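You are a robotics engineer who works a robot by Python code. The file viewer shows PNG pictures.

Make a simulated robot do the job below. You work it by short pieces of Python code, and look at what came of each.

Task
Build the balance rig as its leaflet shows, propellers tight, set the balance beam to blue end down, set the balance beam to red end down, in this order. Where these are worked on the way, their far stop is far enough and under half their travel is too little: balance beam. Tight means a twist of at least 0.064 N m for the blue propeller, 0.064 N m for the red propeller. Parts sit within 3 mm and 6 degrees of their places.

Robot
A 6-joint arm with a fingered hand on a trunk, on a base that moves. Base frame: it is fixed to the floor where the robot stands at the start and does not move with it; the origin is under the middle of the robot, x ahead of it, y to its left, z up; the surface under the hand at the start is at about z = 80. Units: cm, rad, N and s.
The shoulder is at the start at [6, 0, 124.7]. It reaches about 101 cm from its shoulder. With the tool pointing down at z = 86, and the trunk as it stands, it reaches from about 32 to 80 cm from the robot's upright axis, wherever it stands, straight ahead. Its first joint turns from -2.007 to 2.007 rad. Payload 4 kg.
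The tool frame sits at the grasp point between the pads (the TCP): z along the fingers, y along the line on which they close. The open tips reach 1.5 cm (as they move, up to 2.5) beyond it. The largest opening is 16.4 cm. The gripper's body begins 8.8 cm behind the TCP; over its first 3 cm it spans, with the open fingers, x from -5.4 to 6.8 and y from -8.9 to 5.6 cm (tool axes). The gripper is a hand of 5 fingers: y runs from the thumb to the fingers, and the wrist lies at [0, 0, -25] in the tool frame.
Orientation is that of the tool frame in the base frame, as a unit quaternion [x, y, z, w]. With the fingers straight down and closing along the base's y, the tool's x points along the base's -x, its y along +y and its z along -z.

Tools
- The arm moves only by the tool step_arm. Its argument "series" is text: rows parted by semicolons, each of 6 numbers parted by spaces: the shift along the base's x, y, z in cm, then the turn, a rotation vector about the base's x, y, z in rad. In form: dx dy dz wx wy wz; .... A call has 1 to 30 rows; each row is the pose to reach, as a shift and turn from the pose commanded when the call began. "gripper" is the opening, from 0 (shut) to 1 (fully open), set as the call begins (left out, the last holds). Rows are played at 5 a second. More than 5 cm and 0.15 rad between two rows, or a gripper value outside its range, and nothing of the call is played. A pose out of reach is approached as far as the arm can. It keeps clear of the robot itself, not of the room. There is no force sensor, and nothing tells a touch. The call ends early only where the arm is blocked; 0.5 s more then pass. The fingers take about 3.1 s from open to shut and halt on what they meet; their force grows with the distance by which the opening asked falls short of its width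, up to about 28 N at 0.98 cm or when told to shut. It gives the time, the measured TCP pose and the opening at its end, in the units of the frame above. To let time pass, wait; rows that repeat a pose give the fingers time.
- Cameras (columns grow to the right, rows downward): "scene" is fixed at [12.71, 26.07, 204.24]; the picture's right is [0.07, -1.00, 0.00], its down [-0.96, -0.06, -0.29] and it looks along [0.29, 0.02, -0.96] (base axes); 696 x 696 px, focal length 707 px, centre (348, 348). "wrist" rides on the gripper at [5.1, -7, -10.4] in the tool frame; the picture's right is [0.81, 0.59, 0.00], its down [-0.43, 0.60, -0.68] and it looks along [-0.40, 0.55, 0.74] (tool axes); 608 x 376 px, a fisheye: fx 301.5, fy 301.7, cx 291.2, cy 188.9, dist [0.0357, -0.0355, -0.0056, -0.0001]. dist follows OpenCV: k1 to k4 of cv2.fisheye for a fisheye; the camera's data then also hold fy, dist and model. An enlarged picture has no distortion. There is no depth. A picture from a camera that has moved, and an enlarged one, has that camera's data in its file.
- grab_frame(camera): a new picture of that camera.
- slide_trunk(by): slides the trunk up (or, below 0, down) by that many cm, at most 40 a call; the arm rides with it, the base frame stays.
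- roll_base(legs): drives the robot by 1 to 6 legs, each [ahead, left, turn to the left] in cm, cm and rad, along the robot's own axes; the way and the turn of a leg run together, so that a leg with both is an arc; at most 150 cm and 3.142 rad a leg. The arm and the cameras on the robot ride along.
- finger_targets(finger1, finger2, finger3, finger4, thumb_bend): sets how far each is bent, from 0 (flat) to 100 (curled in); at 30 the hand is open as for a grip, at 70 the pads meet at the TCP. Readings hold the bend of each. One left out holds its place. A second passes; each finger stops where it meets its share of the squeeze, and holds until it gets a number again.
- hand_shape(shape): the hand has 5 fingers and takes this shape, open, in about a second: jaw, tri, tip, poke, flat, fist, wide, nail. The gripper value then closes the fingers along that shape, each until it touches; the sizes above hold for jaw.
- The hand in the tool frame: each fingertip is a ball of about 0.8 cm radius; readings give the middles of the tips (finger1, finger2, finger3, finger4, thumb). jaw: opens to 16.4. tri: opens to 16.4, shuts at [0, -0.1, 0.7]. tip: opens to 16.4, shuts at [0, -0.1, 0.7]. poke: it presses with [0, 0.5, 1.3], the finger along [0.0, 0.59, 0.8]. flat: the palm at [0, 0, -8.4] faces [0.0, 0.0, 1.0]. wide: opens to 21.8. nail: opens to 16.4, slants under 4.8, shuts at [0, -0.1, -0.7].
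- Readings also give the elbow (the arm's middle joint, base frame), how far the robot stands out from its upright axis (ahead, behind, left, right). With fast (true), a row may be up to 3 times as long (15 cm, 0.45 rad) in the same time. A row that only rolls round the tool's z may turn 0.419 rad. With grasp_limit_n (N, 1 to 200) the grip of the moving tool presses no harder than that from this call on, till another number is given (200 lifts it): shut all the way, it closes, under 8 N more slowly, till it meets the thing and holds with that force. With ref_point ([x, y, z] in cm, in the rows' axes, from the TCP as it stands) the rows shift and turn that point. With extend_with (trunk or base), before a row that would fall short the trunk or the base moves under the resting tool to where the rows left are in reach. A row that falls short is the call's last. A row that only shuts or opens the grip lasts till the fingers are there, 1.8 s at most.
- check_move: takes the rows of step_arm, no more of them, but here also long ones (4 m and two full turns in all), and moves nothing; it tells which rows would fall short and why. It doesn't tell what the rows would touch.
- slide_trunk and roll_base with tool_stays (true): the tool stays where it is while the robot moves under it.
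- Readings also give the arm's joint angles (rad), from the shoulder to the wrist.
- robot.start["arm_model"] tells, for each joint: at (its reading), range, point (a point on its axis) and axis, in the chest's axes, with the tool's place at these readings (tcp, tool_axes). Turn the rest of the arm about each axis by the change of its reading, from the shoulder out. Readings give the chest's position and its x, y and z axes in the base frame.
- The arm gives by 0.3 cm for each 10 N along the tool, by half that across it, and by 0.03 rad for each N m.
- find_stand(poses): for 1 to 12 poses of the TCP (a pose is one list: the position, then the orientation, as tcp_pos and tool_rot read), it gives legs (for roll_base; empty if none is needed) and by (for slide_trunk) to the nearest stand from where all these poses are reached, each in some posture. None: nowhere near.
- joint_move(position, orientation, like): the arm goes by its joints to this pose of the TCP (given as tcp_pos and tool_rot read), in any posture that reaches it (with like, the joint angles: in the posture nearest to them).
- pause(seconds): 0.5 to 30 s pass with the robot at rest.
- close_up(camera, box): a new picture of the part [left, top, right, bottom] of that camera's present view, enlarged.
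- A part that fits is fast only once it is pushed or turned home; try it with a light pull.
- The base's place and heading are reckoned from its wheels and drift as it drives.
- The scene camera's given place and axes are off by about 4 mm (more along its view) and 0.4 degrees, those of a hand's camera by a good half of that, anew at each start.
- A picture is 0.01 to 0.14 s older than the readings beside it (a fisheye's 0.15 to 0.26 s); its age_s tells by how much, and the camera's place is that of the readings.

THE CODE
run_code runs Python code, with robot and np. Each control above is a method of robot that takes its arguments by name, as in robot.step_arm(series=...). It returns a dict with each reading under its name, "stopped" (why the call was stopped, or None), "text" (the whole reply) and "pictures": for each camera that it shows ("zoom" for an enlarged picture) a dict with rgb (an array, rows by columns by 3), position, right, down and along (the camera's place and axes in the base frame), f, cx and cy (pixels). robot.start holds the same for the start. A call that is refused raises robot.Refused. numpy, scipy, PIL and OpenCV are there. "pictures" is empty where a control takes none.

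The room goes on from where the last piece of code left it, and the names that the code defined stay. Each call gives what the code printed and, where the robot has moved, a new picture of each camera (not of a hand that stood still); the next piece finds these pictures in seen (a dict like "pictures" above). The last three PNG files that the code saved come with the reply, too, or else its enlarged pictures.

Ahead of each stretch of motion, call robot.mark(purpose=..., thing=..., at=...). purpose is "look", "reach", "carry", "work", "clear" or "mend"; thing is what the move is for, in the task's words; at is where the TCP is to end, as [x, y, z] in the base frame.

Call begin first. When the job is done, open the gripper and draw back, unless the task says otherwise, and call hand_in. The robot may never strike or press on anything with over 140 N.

Request:
begin()

```text
The code runs in /workdir/runs/start0.
time: 0.0
tcp_pos: [51.17, -8.37, 112.64]
tool_rot: [0.0, 1.0, 0.0, -0.001]
opening: 16.41
shape: jaw
bend: [30.0, 30.0, 30.0, 30.0, 30.0]
fingertips: [[8.48, -2.83, 0.74], [5.25, 7.32, 0.7], [-5.3, 7.33, 0.72], [-8.49, -2.85, 0.62], [0.03, -9.05, 0.62]]
joint angles: [0.183, 0.202, 0.0, 1.998, 0.0, 0.941, -1.754]
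elbow: [16.84, -2.26, 158.39]
trunk travel left (down, up): [-77.5, 21.5]
robot x, y, heading: [-0.07, 0.05, 0.0]
stands out: [60.9, 30.8, 30.8, 30.8]
chest position: [0.12, 0.04, 124.57]
chest axes: [[1.0, 0.0, -0.0011], [0.0, 1.0, -0.0006], [0.0011, 0.0006, 1.0]]
at 0 s; pictures: scene, wrist
```

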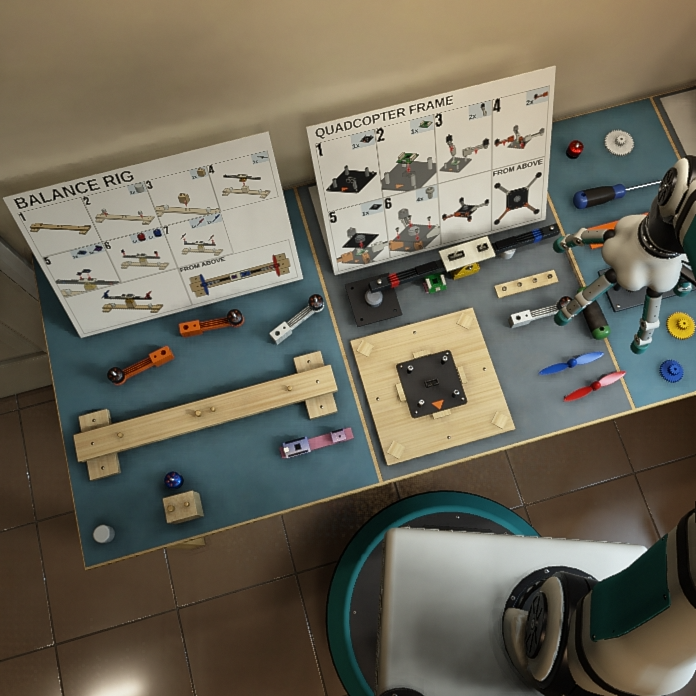

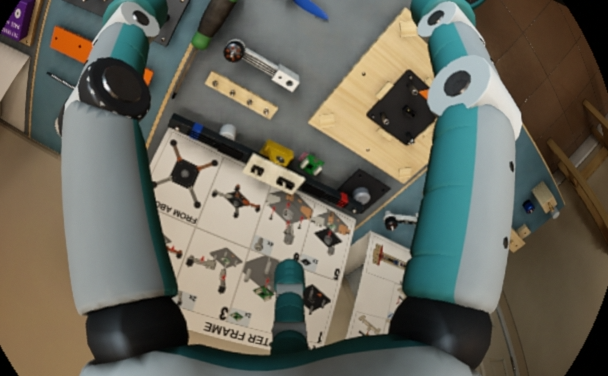

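```python
import numpy as np, cv2, os
from PIL import Image
print(robot.start.keys())
print(robot.start['arm_model'])
print({k:(v if k!='rgb' else v.shape) for k,v in robot.start['pictures']['scene'].items()})
print({k:(v if k!='rgb' else v.shape) for k,v in robot.start['pictures']['wrist'].items()})
r=robot.close_up(camera='scene', box=[0,120,310,345])
print(r['text'])
print({k:(v if k!='rgb' else v.shape) for k,v in r['pictures']['zoom'].items()})
```

```text
dict_keys(['stopped', 'text', 'time', 'tcp_pos', 'tool_rot', 'opening', 'shape', 'bend', 'fingertips', 'joint angles', 'elbow', 'trunk travel left (down, up)', 'robot x, y, heading', 'stands out', 'chest position', 'chest axes', 'pictures', 'arm_model'])
{'at': [0.18396, 0.20298, 0.0, 1.99753, -0.00017, 0.94108, -1.75458], 'range': [[-1.95477, 1.95477], [-0.31416, 2.70526], [0.0, 0.0], [0.03491, 2.56563], [-2.86234, 2.86234], [-1.41372, 1.41372], [-3.00197, 3.00197]], 'point': [[5.87, -0.07, -9.96], [5.86, -0.07, 0.04], [7.95, -0.47, 10.41], [16.57, -2.09, 33.82], [29.11, -4.42, 29.36], [50.96, -8.48, 13.19], [50.97, -8.47, 6.19]], 'axis': [[0.0011, 0.0006, -1.0], [0.1829, 0.9831, 0.0008], [0.0, 0.0, 0.0], [0.1829, 0.9831, 0.0008], [0.7952, -0.1475, -0.5881], [0.1829, 0.9831, 0.0007], [0.0012, 0.0005, -1.0]], 'slides': [False, False, False, False, False, False, False], 'tcp': [50.99, -8.46, -11.81], 'tool_axes': [[-1.0, 0.0, -0.0012], [0.0, 1.0, 0.0005], [0.0012, 0.0005, -1.0]]}
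{'position': array([ 12.71,  26.07, 204.24]), 'right': array([ 0.0665, -0.9978,  0.    ]), 'down': array([-0.956 , -0.0637, -0.2864]), 'along': array([ 0.2858,  0.019 , -0.9581]), 'f': 706.6, 'cx': 348.0, 'cy': 348.0, 'age_s': 0.109, 'rgb': (696, 696, 3)}
{'position': array([ 46.14, -15.36, 123.12]), 'right': array([-8.093e-01,  5.874e-01,  4.000e-04]), 'down': array([0.4331, 0.5961, 0.676 ]), 'along': array([ 0.3968,  0.5472, -0.7369]), 'f': 301.5, 'cx': 291.2, 'cy': 188.9, 'fy': 301.7, 'dist': array([ 0.0357, -0.0355, -0.0056, -0.0001]), 'model': 'fisheye', 'age_s': 0.181, 'rgb': (376, 608, 3)}
2.25 times; it has an f, cx and cy of its own
{'position': array([ 12.71,  26.07, 204.24]), 'right': array([ 0.0665, -0.9978,  0.    ]), 'down': array([-0.956 , -0.0637, -0.2864]), 'along': array([ 0.2858,  0.019 , -0.9581]), 'f': 1586.4, 'cx': 781.3, 'cy': 607.3, 'age_s': 0.109, 'rgb': (696, 696, 3)}
at 0 s; pictures: 002_zoom.png
```

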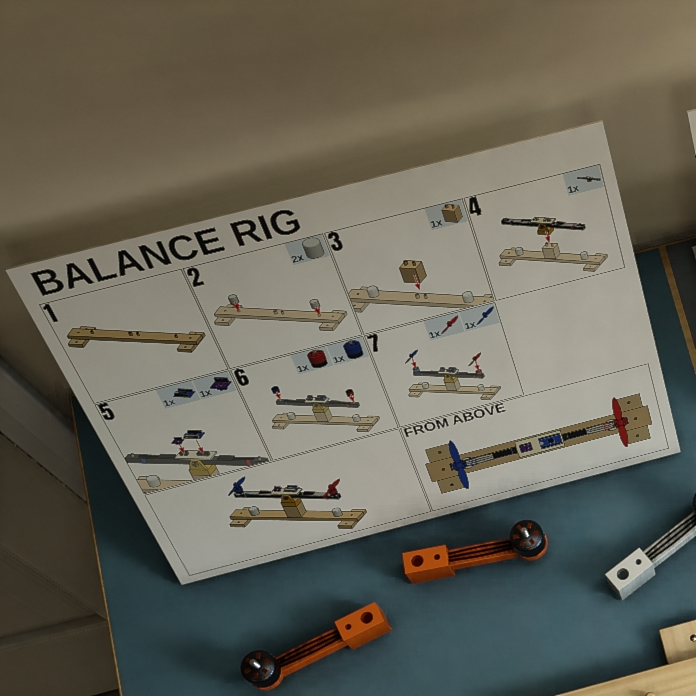

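```python
def zoom(box,name=None,cam='scene',scale=1):
    r=robot.close_up(camera=cam, box=box)
    p=r['pictures']['zoom']
    if name:
        im=Image.fromarray(p['rgb'])
        if scale!=1: im=im.resize((int(im.width*scale),int(im.height*scale)),Image.LANCZOS)
        im.save(name)
    return p
zoom([10,165,126,281],'a.png',scale=1.4)
zoom([110,140,226,256],'b.png',scale=1.4)
zoom([185,130,301,246],'c.png',scale=1.4)
```

```text
at 0 s; pictures: a.png, b.png, c.png
```

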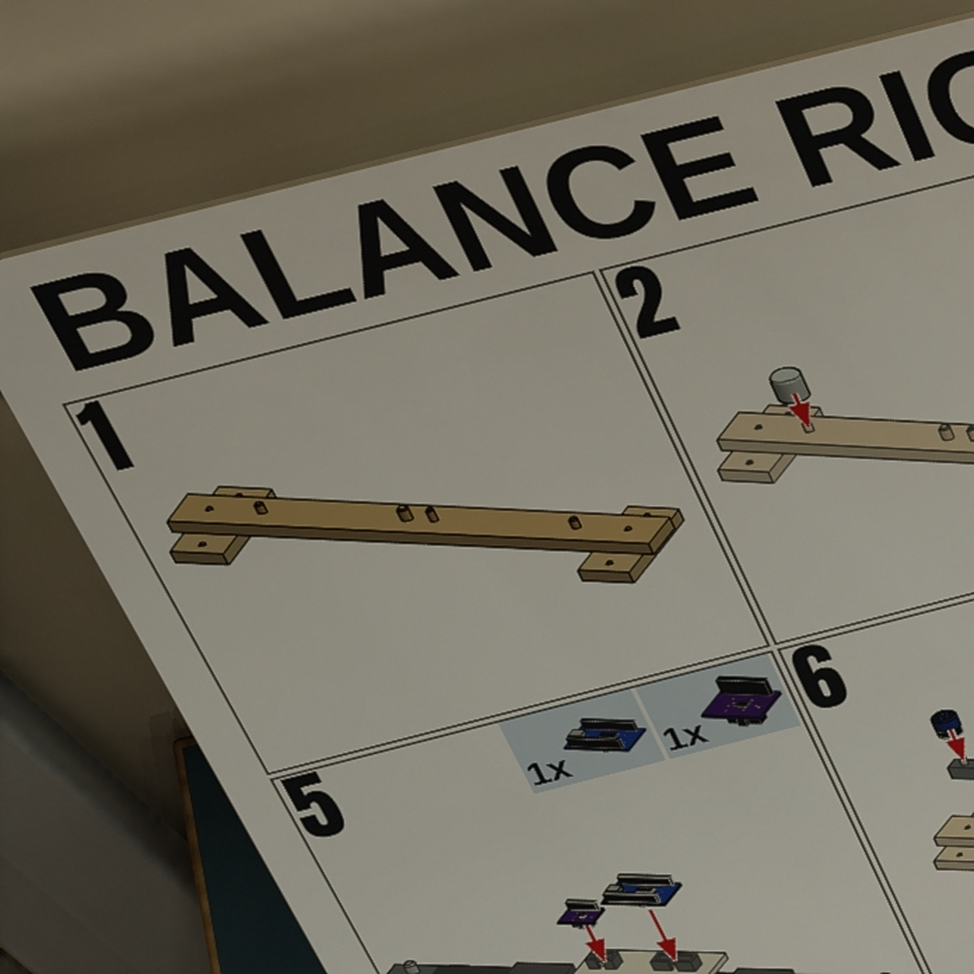

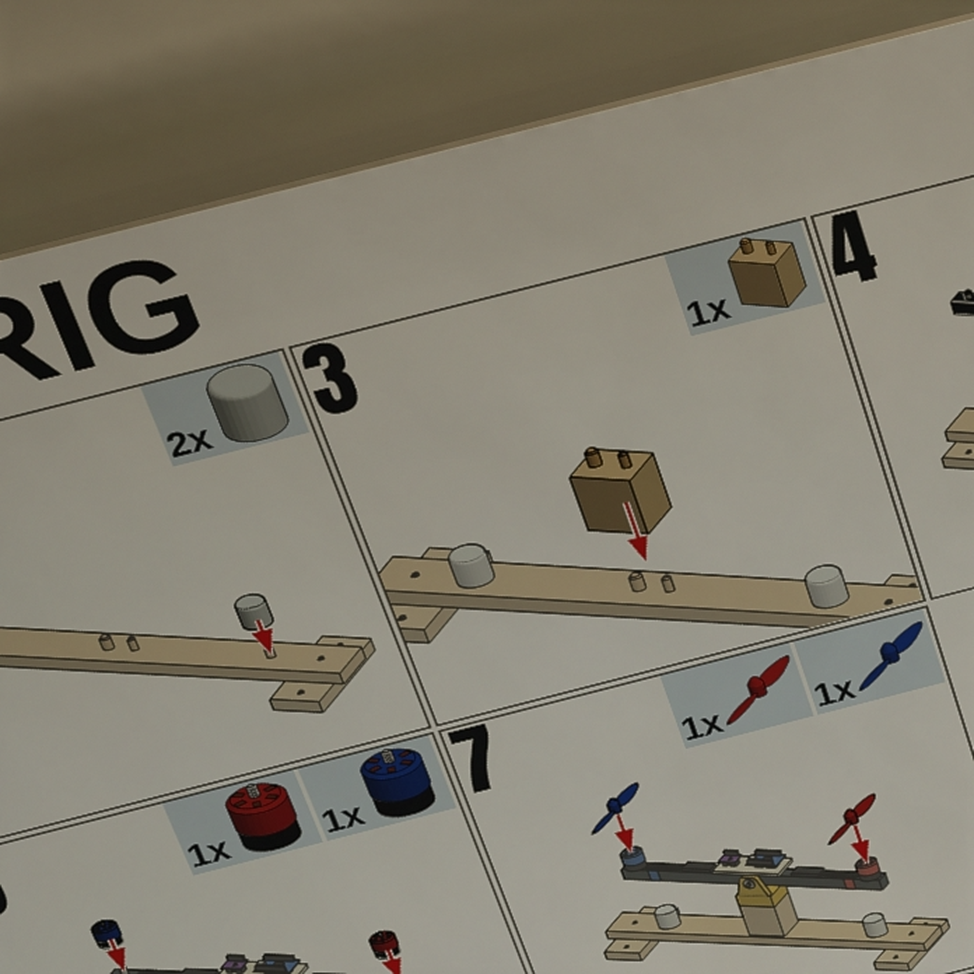

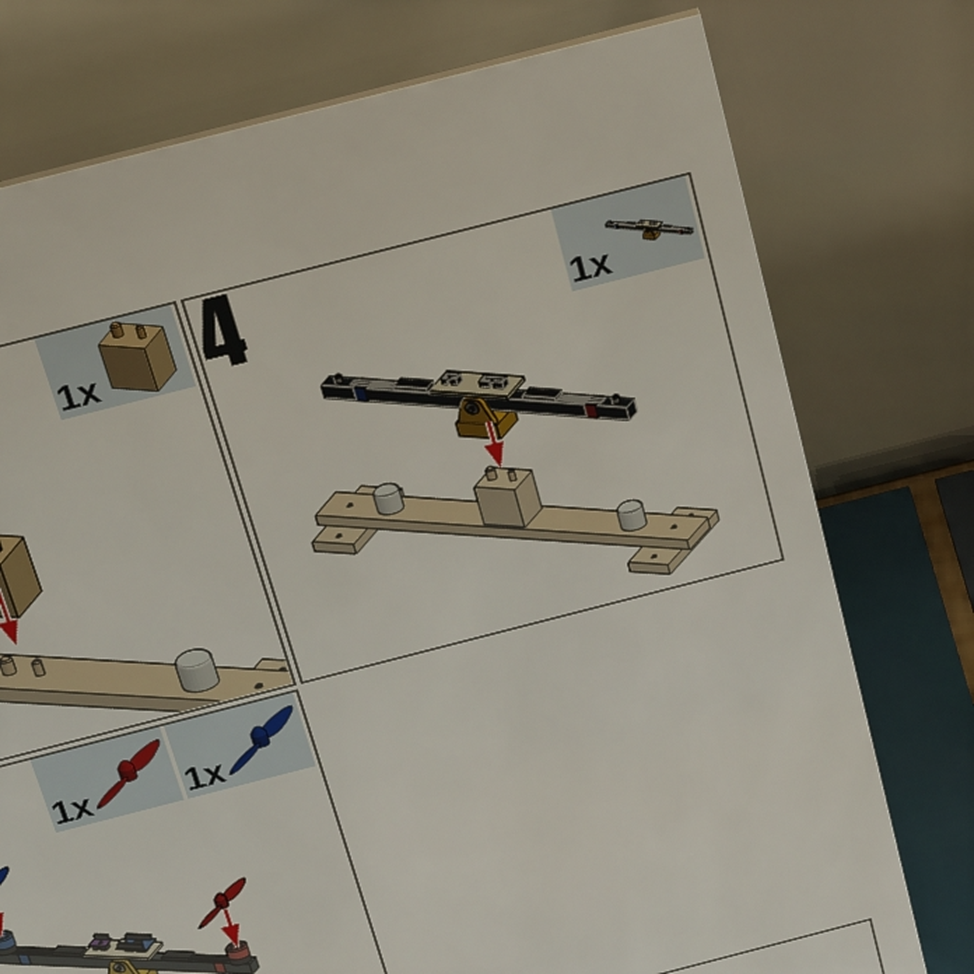

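```python
zoom([35,225,151,341],'a.png',scale=1.4)
zoom([110,200,226,316],'b.png',scale=1.4)
zoom([180,215,296,331],'c.png',scale=1.4)
```

```text
at 0 s; pictures: a.png, b.png, c.png
```

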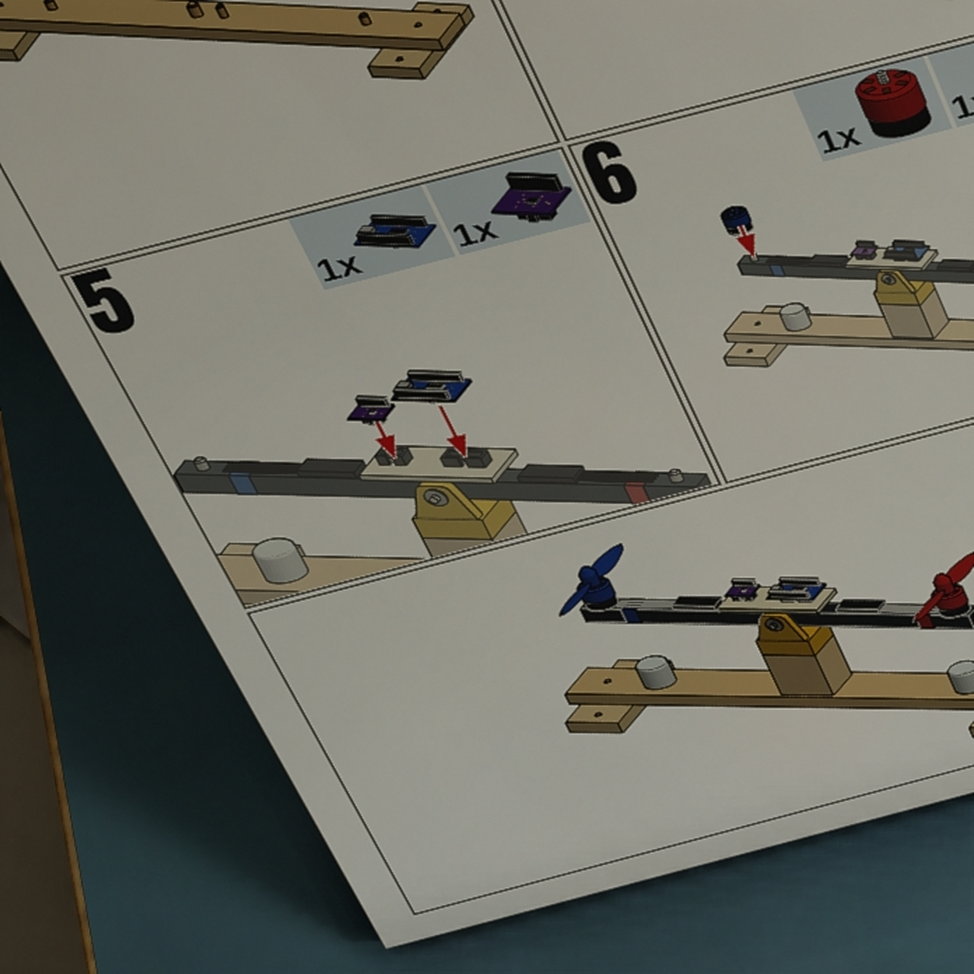

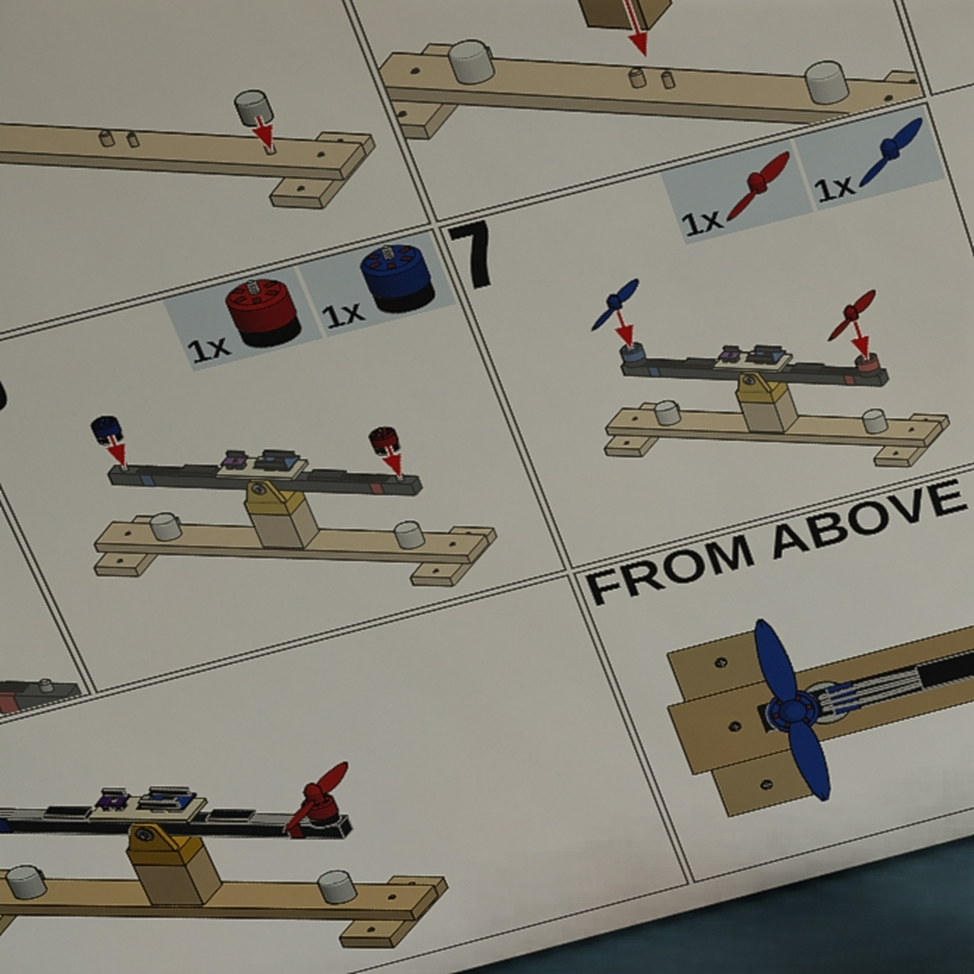

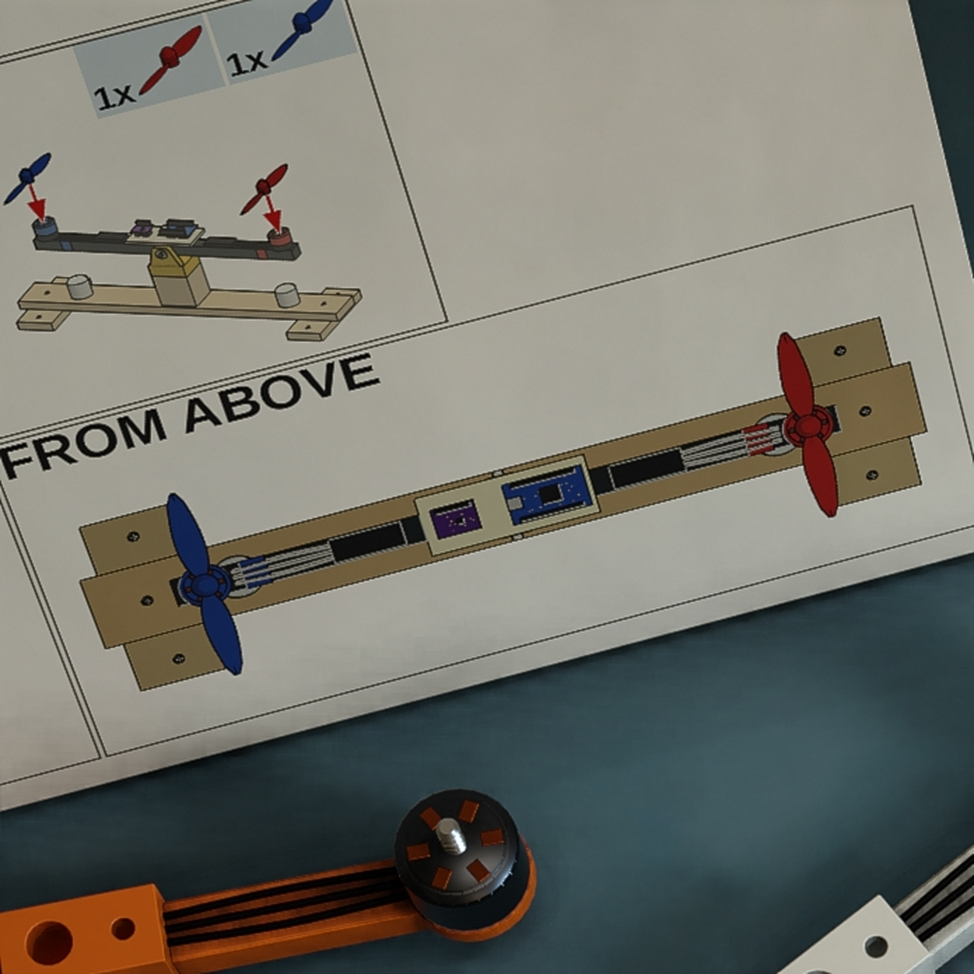

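```python
zoom([60,330,360,630],'a.png',scale=1.4)
zoom([340,190,580,430],'b.png',scale=1.4)
zoom([510,90,696,420],'c.png',scale=1.4)
```

```text
at 0 s; pictures: a.png, b.png, c.png
```

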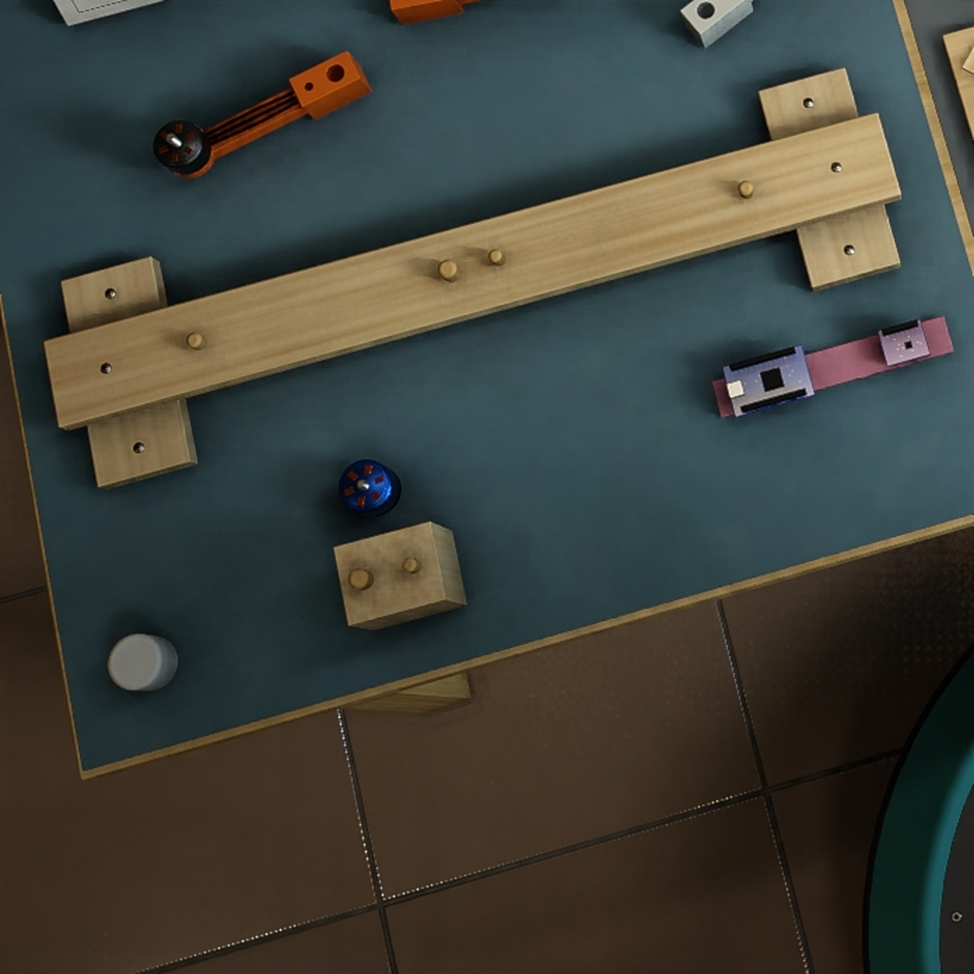

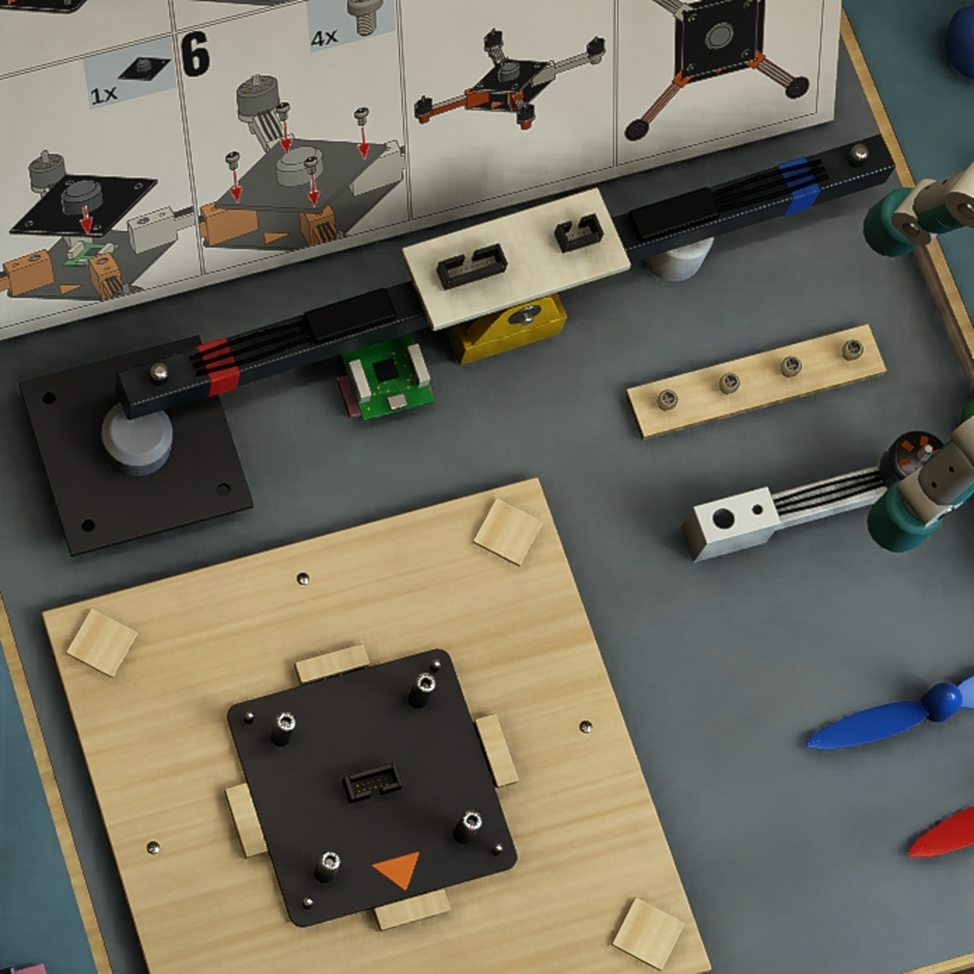

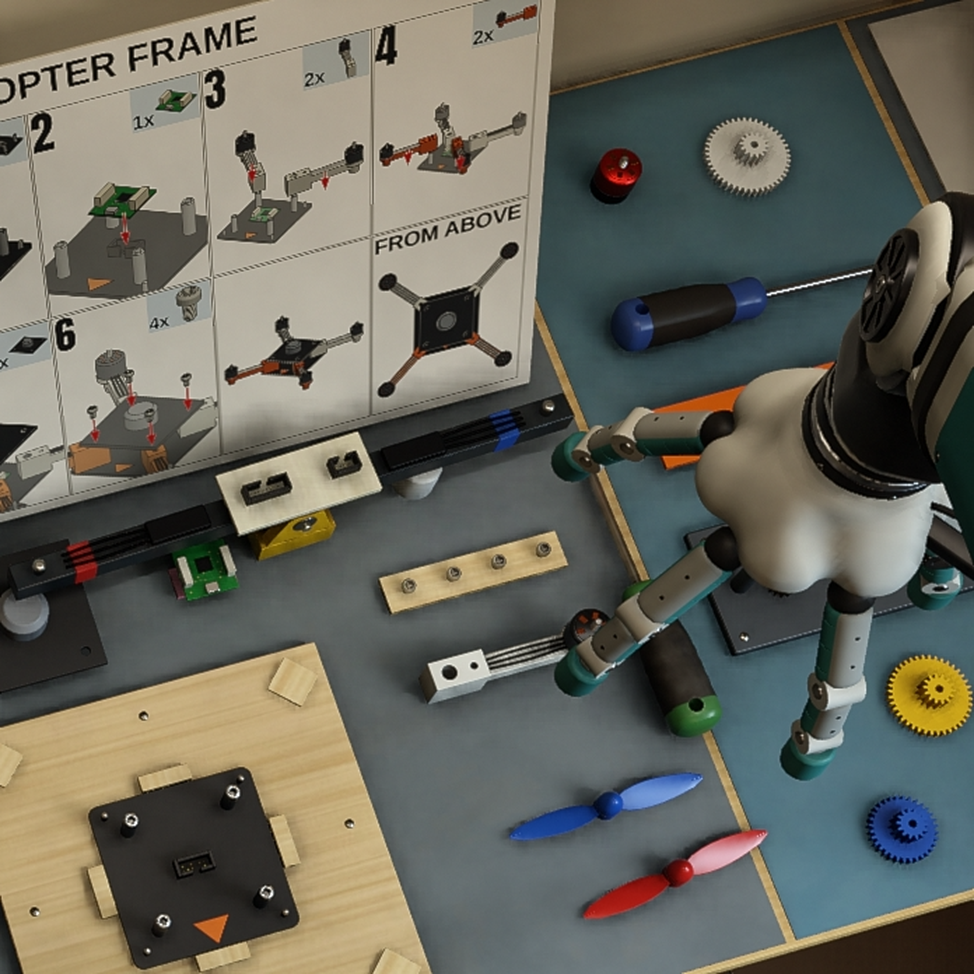

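```python
Z={}
Z['beamR']=zoom([445,195,561,311],'a.png',scale=1.5)
Z['boards']=zoom([260,385,376,501],'b.png',scale=1.5)
Z['post']=zoom([85,445,201,561],'c.png',scale=1.5)
```

```text
at 0 s; pictures: a.png, b.png, c.png
```

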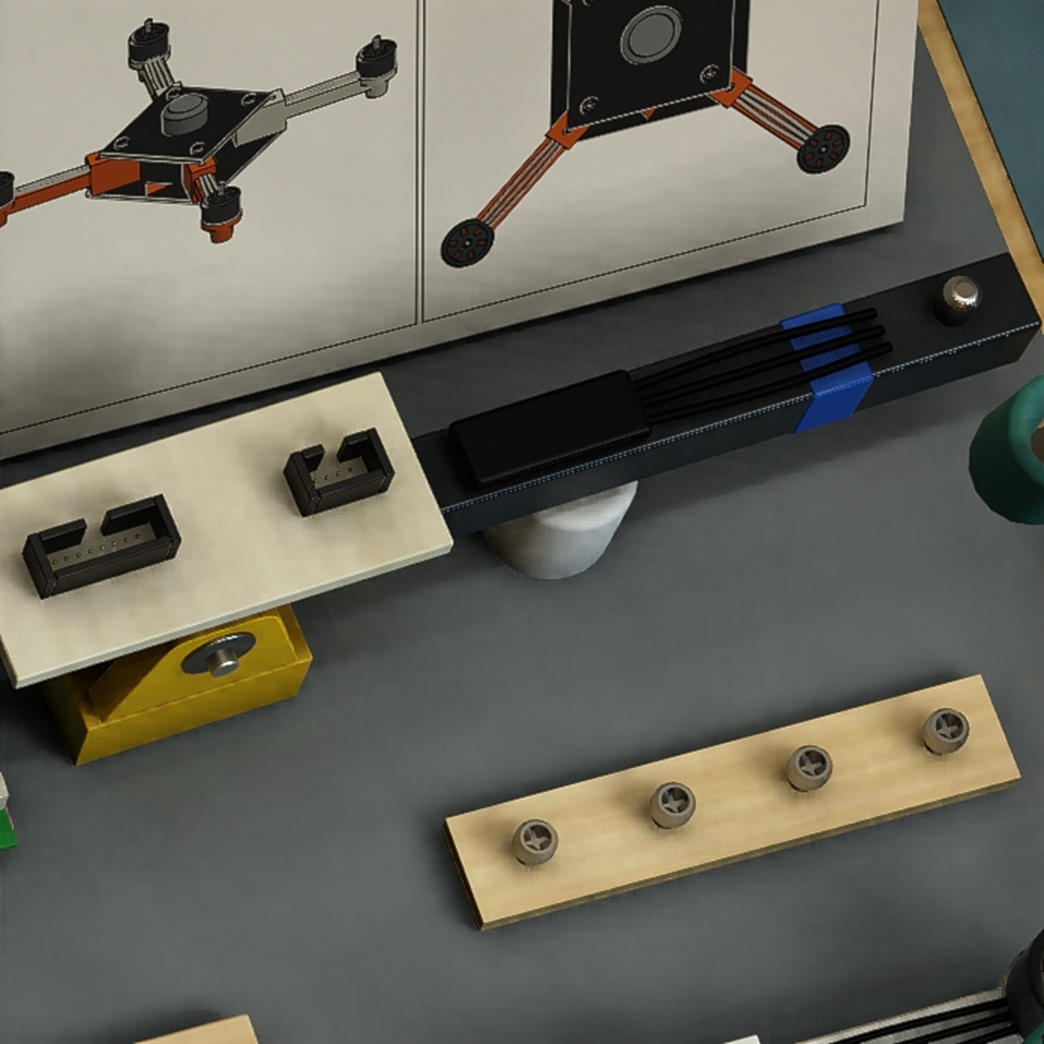

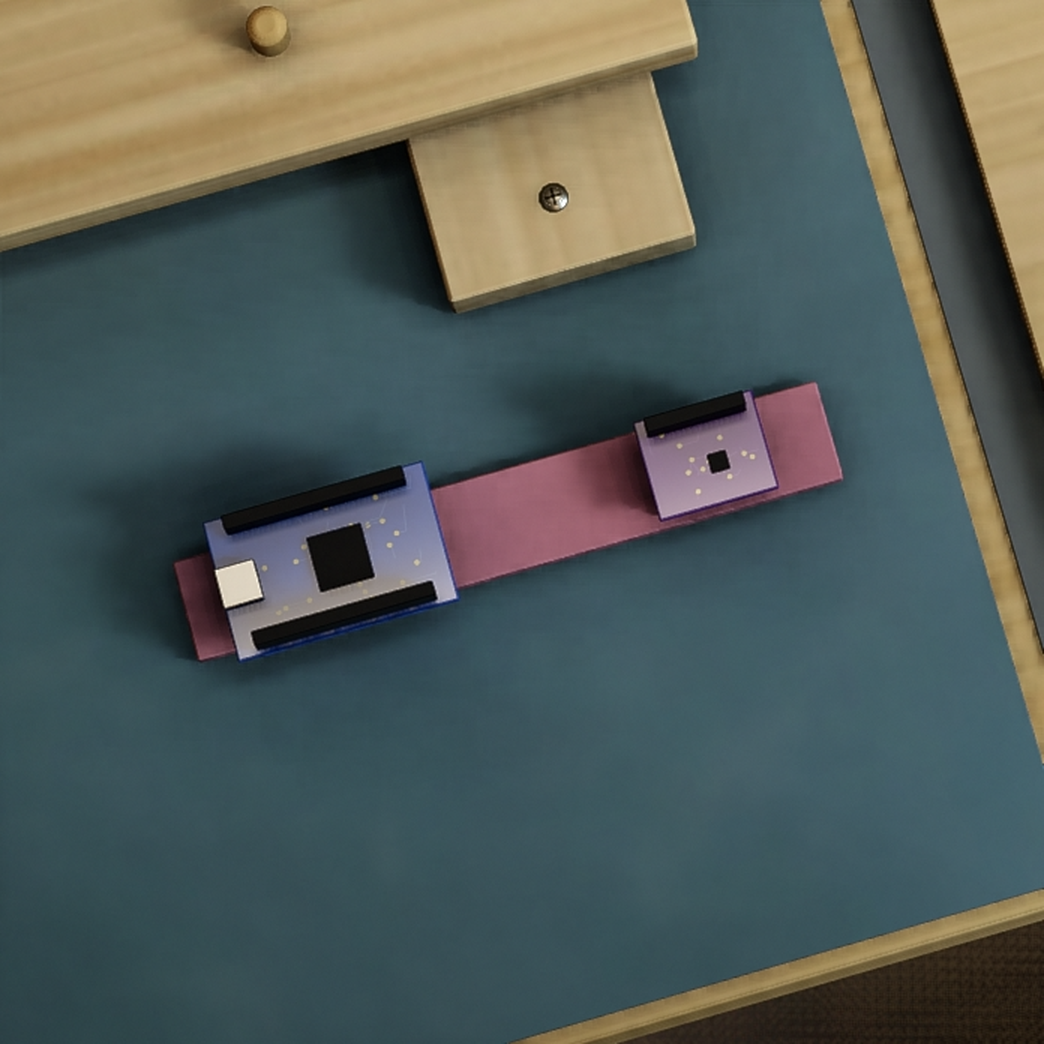

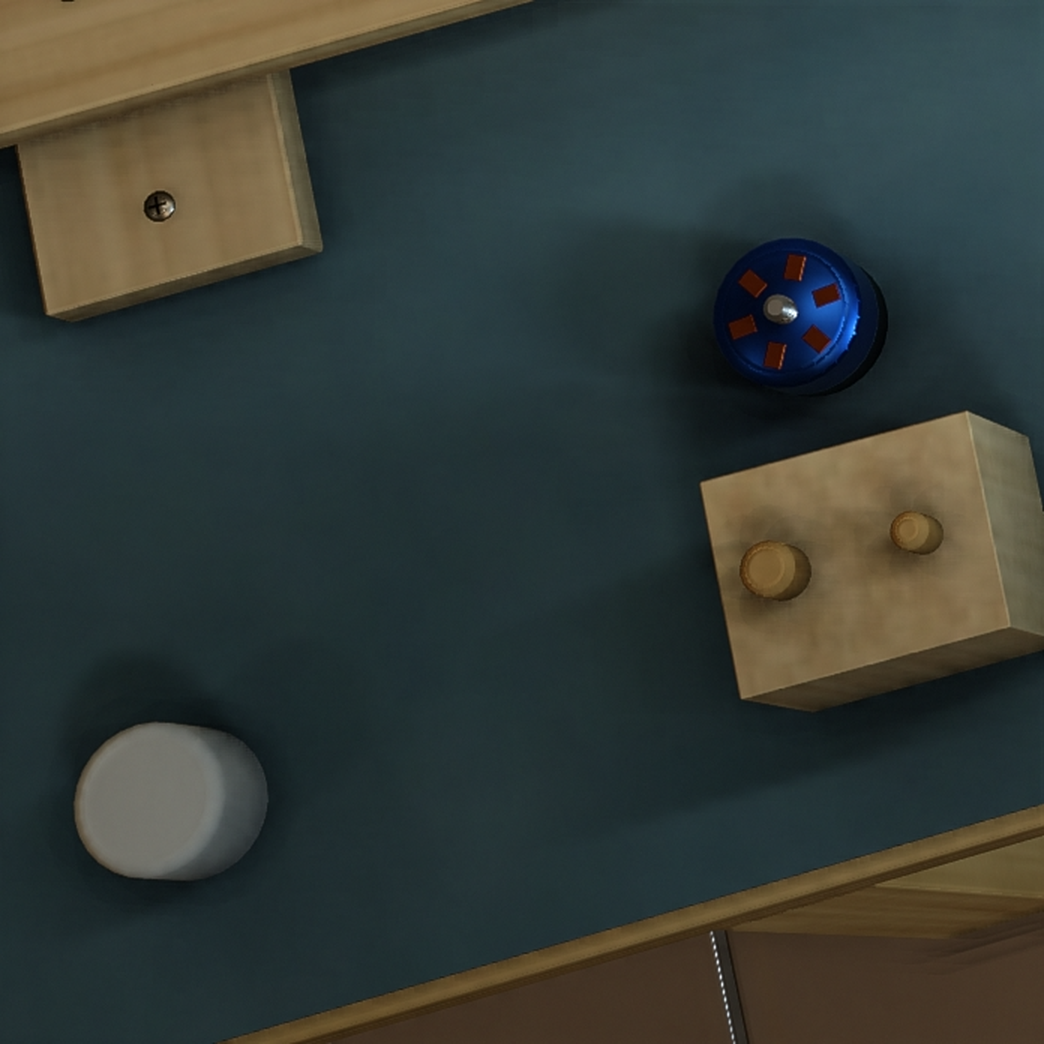

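```python
Z['w0']=zoom([165,85,295,215],'a.png',cam='wrist',scale=2.4)
print({k:(v if k!='rgb' else v.shape) for k,v in Z['w0'].items()})
Z['beamL']=zoom([345,225,461,341],'b.png',scale=1.5)
Z['props']=zoom([525,320,641,436],'c.png',scale=1.5)
```

```text
{'position': array([ 46.14, -15.36, 123.12]), 'right': array([-8.093e-01,  5.874e-01,  4.000e-04]), 'down': array([0.4331, 0.5961, 0.676 ]), 'along': array([ 0.3968,  0.5472, -0.7369]), 'f': 1282.6, 'cx': 591.2, 'cy': 488.3, 'age_s': 0.181, 'rgb': (608, 608, 3)}
at 0 s; pictures: a.png, b.png, c.png
```

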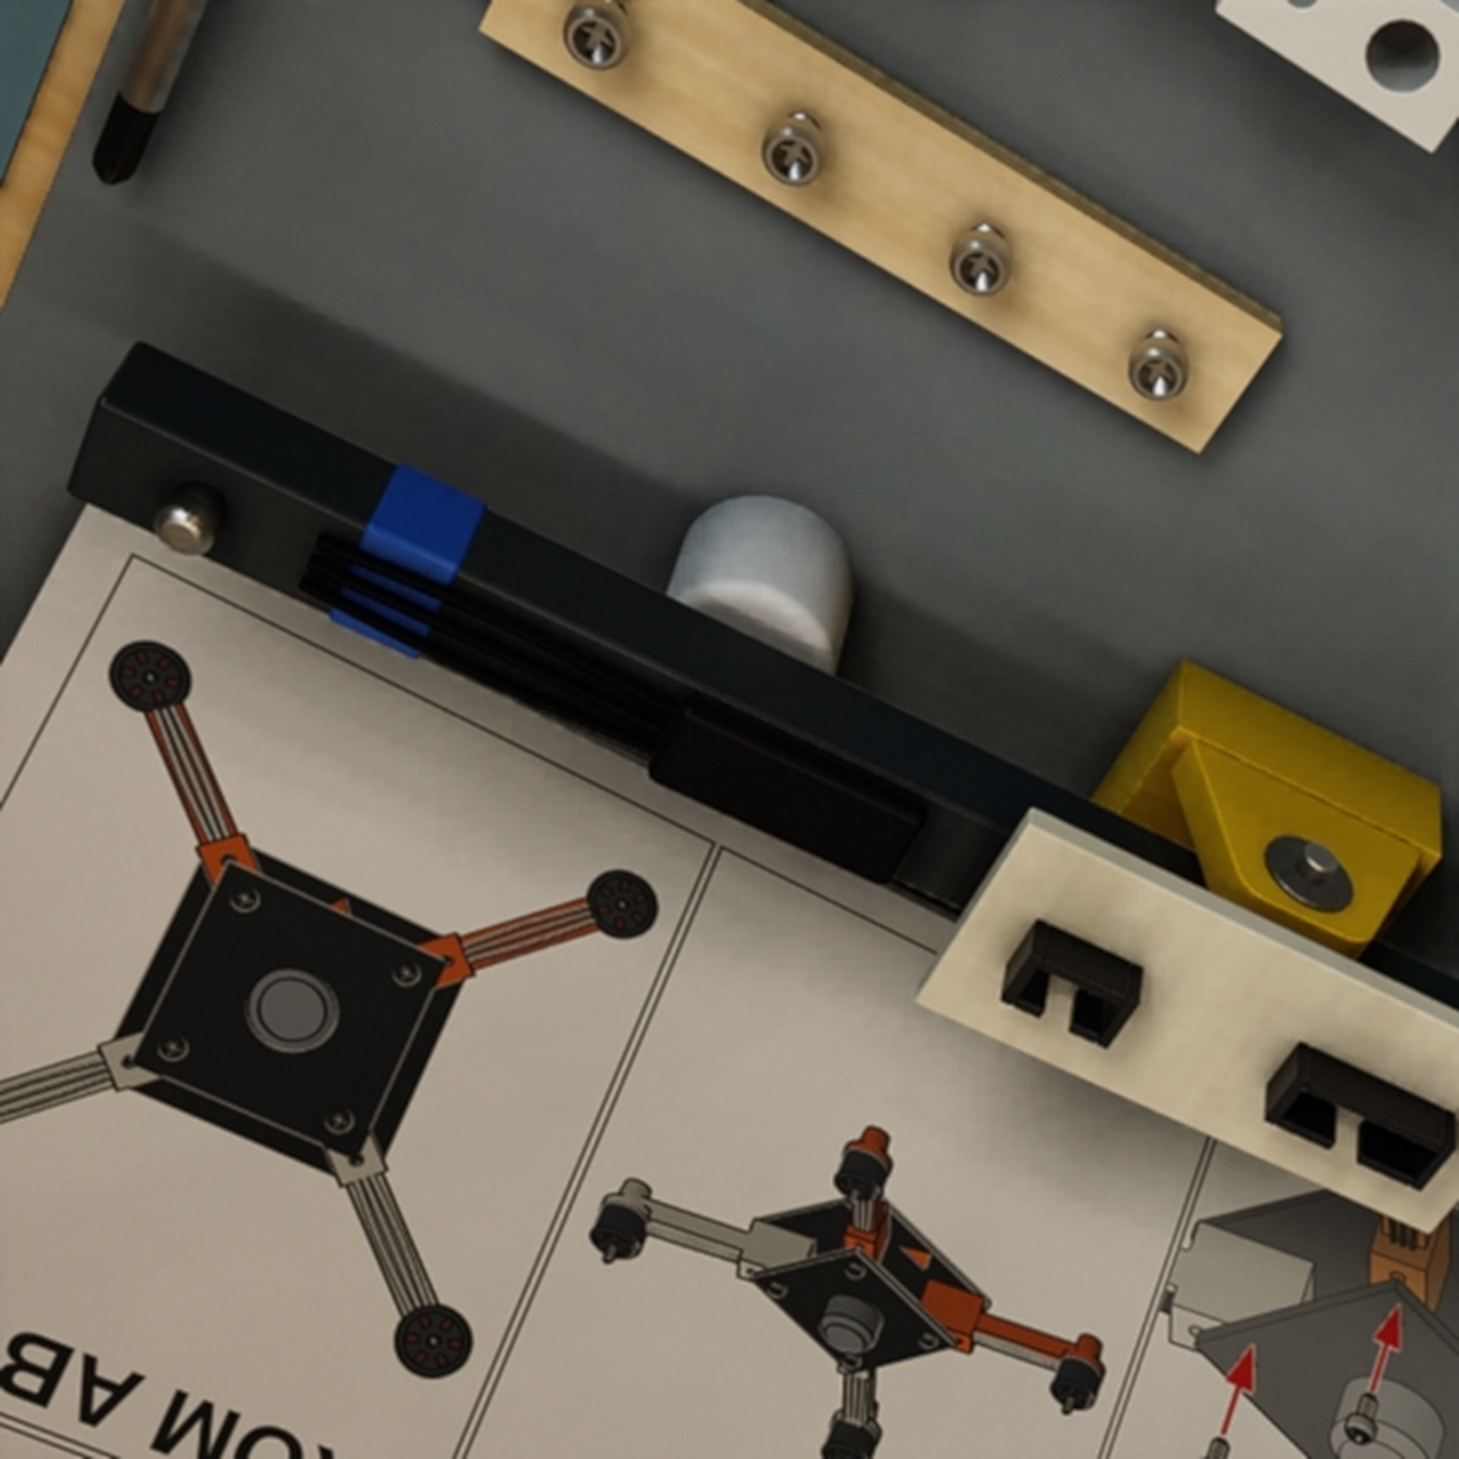

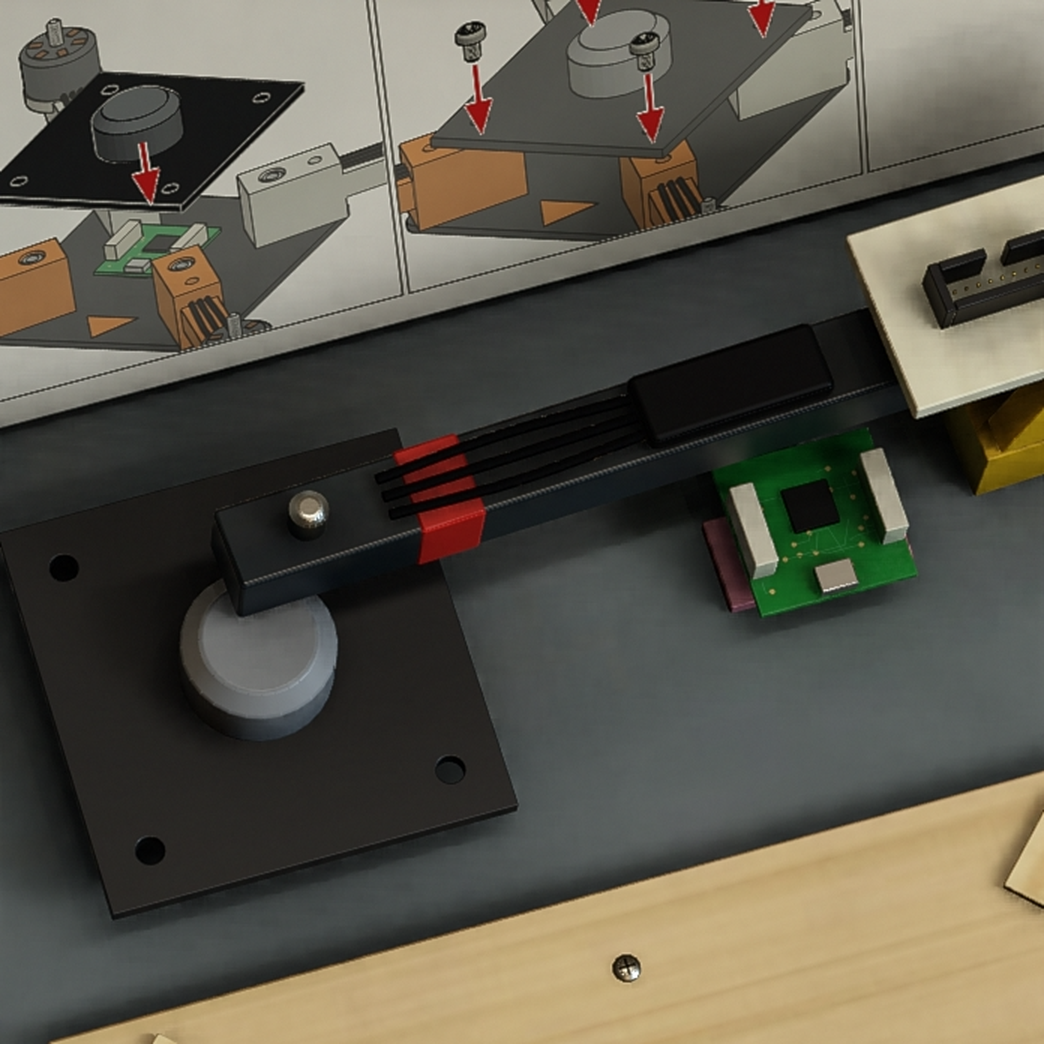

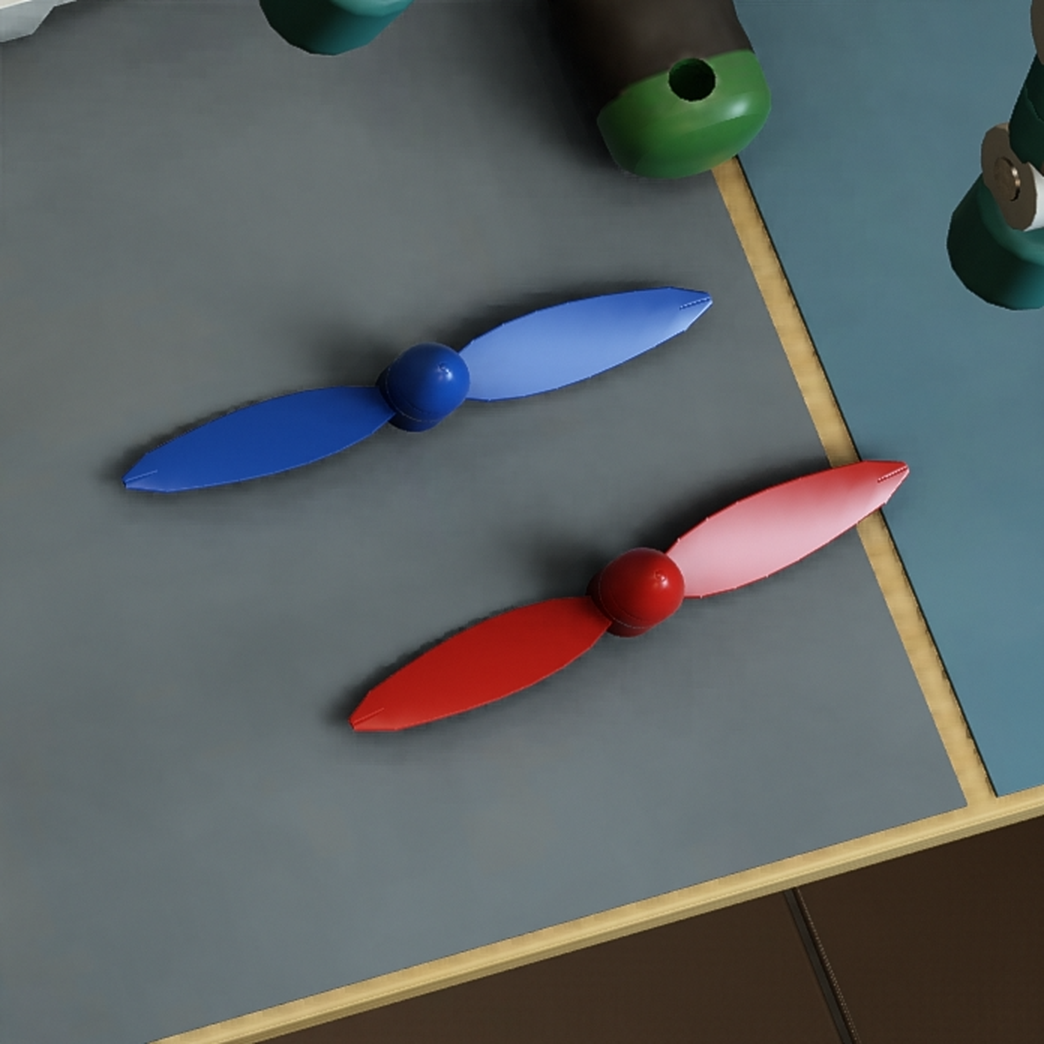

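```python
from scipy.spatial.transform import Rotation as Rot
from scipy.optimize import least_squares
np.set_printoptions(precision=3,suppress=True,linewidth=160)
def ray(p,u,v,s=1):
    u=(u+0.5)/s-0.5; v=(v+0.5)/s-0.5
    if p.get('model')=='fisheye':
        x=(u-p['cx'])/p['f']; y=(v-p['cy'])/p['fy']
        td=np.hypot(x,y); k=p['dist']; t=td
        for _ in range(30):
            t=t-(t*(1+k[0]*t**2+k[1]*t**4+k[2]*t**6+k[3]*t**8)-td)/(1+3*k[0]*t**2+5*k[1]*t**4+7*k[2]*t**6+9*k[3]*t**8)
        d=np.array([np.sin(t)*x/td,np.sin(t)*y/td,np.cos(t)])
    else:
        d=np.array([(u-p['cx'])/p['f'],(v-p['cy'])/p['f'],1.])
    D=d[0]*np.array(p['right'])+d[1]*np.array(p['down'])+d[2]*np.array(p['along'])
    return np.array(p['position'],float),D/np.linalg.norm(D)
def proj(p,X,s=1):
    X=np.atleast_2d(X)-p['position']
    x=X@p['right'];y=X@p['down'];z=X@p['along']
    if p.get('model')=='fisheye':
        r=np.hypot(x,y);t=np.arctan2(r,z);k=p['dist']
        td=t*(1+k[0]*t**2+k[1]*t**4+k[2]*t**6+k[3]*t**8)
        u=p['cx']+p['f']*td*x/r; v=p['cy']+p['fy']*td*y/r
    else:
        u=p['cx']+p['f']*x/z; v=p['cy']+p['f']*y/z
    return np.squeeze(np.c_[(u+0.5)*s-0.5,(v+0.5)*s-0.5])
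def onz(p,u,v,z,s=1):
    o,d=ray(p,u,v,s); return o+d*(z-o[2])/d[2]
def tri(*rays):
    A=np.zeros((3,3));b=np.zeros(3)
    for o,d in rays:
        M=np.eye(3)-np.outer(d,d);A+=M;b+=M@o
    X=np.linalg.solve(A,b)
    return X,[round(float(np.linalg.norm(np.cross(X-o,d))),3) for o,d in rays]
for n,a,b in [('bluepeg',(962,293),(183,531)),('deckFR',(453,541),(1031,810)),('deckBR',(381,373),(918,998)),('scr1',(947,728),(595,42)),('scr4',(536,840),(1157,373)),('brk bottom FR',(297,697),(1184,661)),('brk top FR',(312,657),(1178,729)),('stopfront',(552,578),(765,495)),('beam end FT',(1040,320),(103,400)),('beam end BT',(1008,254),(70,490)),('beam end FB',(1016,362),(140,343)),('axle',(224,662),(1321,857)),('strip BL',(446,818),(1199,453))]:
    print(n,tri(ray(Z['beamR'],*a,1.5),ray(Z['w0'],*b,2.4)))
S=robot.start['pictures']['scene']
for n,uv,z in [('stop1',(103,533),82),('post',(183,507),85),('bluemotor',(173,480),83),('redmotor',(575,149),83),('pegL',(120,435),83),('pegR',(289,388),83),('pegC1',(198,413),83),('pegC2',(212,409),83),('tableFL',(86,568),80),('tableFR',(634,410),80),('blueboard',(296,447),82),('purple',(338,436),82),('blueprop',(572,363),81),('redprop',(596,386),81),('leafL_BL',(82,336),80),('leafL_BR',(302,279),80),('leafR_BL',(334,275),80),('leafR_BR',(545,220),80)]:
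    print(n,onz(S,*uv,z))
```

```text
bluepeg (array([73.437, -7.445, 85.65 ]), [0.293, 0.293])
deckFR (array([66.899,  2.955, 86.074]), [0.386, 0.386])
deckBR (array([70.472,  4.498, 86.295]), [0.333, 0.333])
scr1 (array([65.506, -8.179, 81.743]), [0.254, 0.254])
scr4 (array([62.497,  0.257, 81.603]), [0.263, 0.263])
brk bottom FR (array([65.93 ,  5.015, 80.284]), [0.258, 0.258])
brk top FR (array([65.983,  5.052, 82.192]), [0.293, 0.293])
stopfront (array([70.026, -0.712, 78.544]), [0.049, 0.049])
beam end FT (array([73.322, -9.259, 84.807]), [0.333, 0.333])
beam end BT (array([74.825, -8.636, 84.788]), [0.305, 0.305])
beam end FB (array([73.19 , -9.245, 83.241]), [0.267, 0.267])
axle (array([64.751,  7.205, 84.307]), [0.361, 0.361])
strip BL (array([63.148,  1.968, 80.844]), [0.286, 0.286])
stop1 [14.183 67.282 82.   ]
post [19.141 53.784 85.   ]
bluemotor [23.585 56.538 83.   ]
redmotor [ 92.354 -13.118  83.   ]
pegL [30.607 66.727 83.   ]
pegR [40.849 38.353 83.   ]
pegC1 [35.339 53.775 83.   ]
pegC2 [36.206 51.426 83.   ]
tableFL [ 8.379 69.862 80.   ]
tableFR [ 41.625 -23.267  80.   ]
blueboard [30.707 36.296 82.   ]
purple [33.104 29.168 82.   ]
blueprop [ 49.341 -12.105  81.   ]
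redprop [ 45.337 -16.292  81.   ]
leafL_BL [48.813 77.644 80.   ]
leafL_BR [62.776 38.115 80.   ]
leafR_BL [63.991 32.138 80.   ]
leafR_BR [78.176 -7.882 80.   ]
at 0 s; pictures: none, as the robot has not moved
```

```python
Z['hand']=zoom([545,190,696,360],'a.png',scale=1.5)
Z['redm']=zoom([520,60,636,176],'b.png',scale=1.5)
Z['wfull']=zoom([100,0,476,376],'c.png',cam='wrist',scale=2)
```

```text
at 0 s; pictures: a.png, b.png, c.png
```

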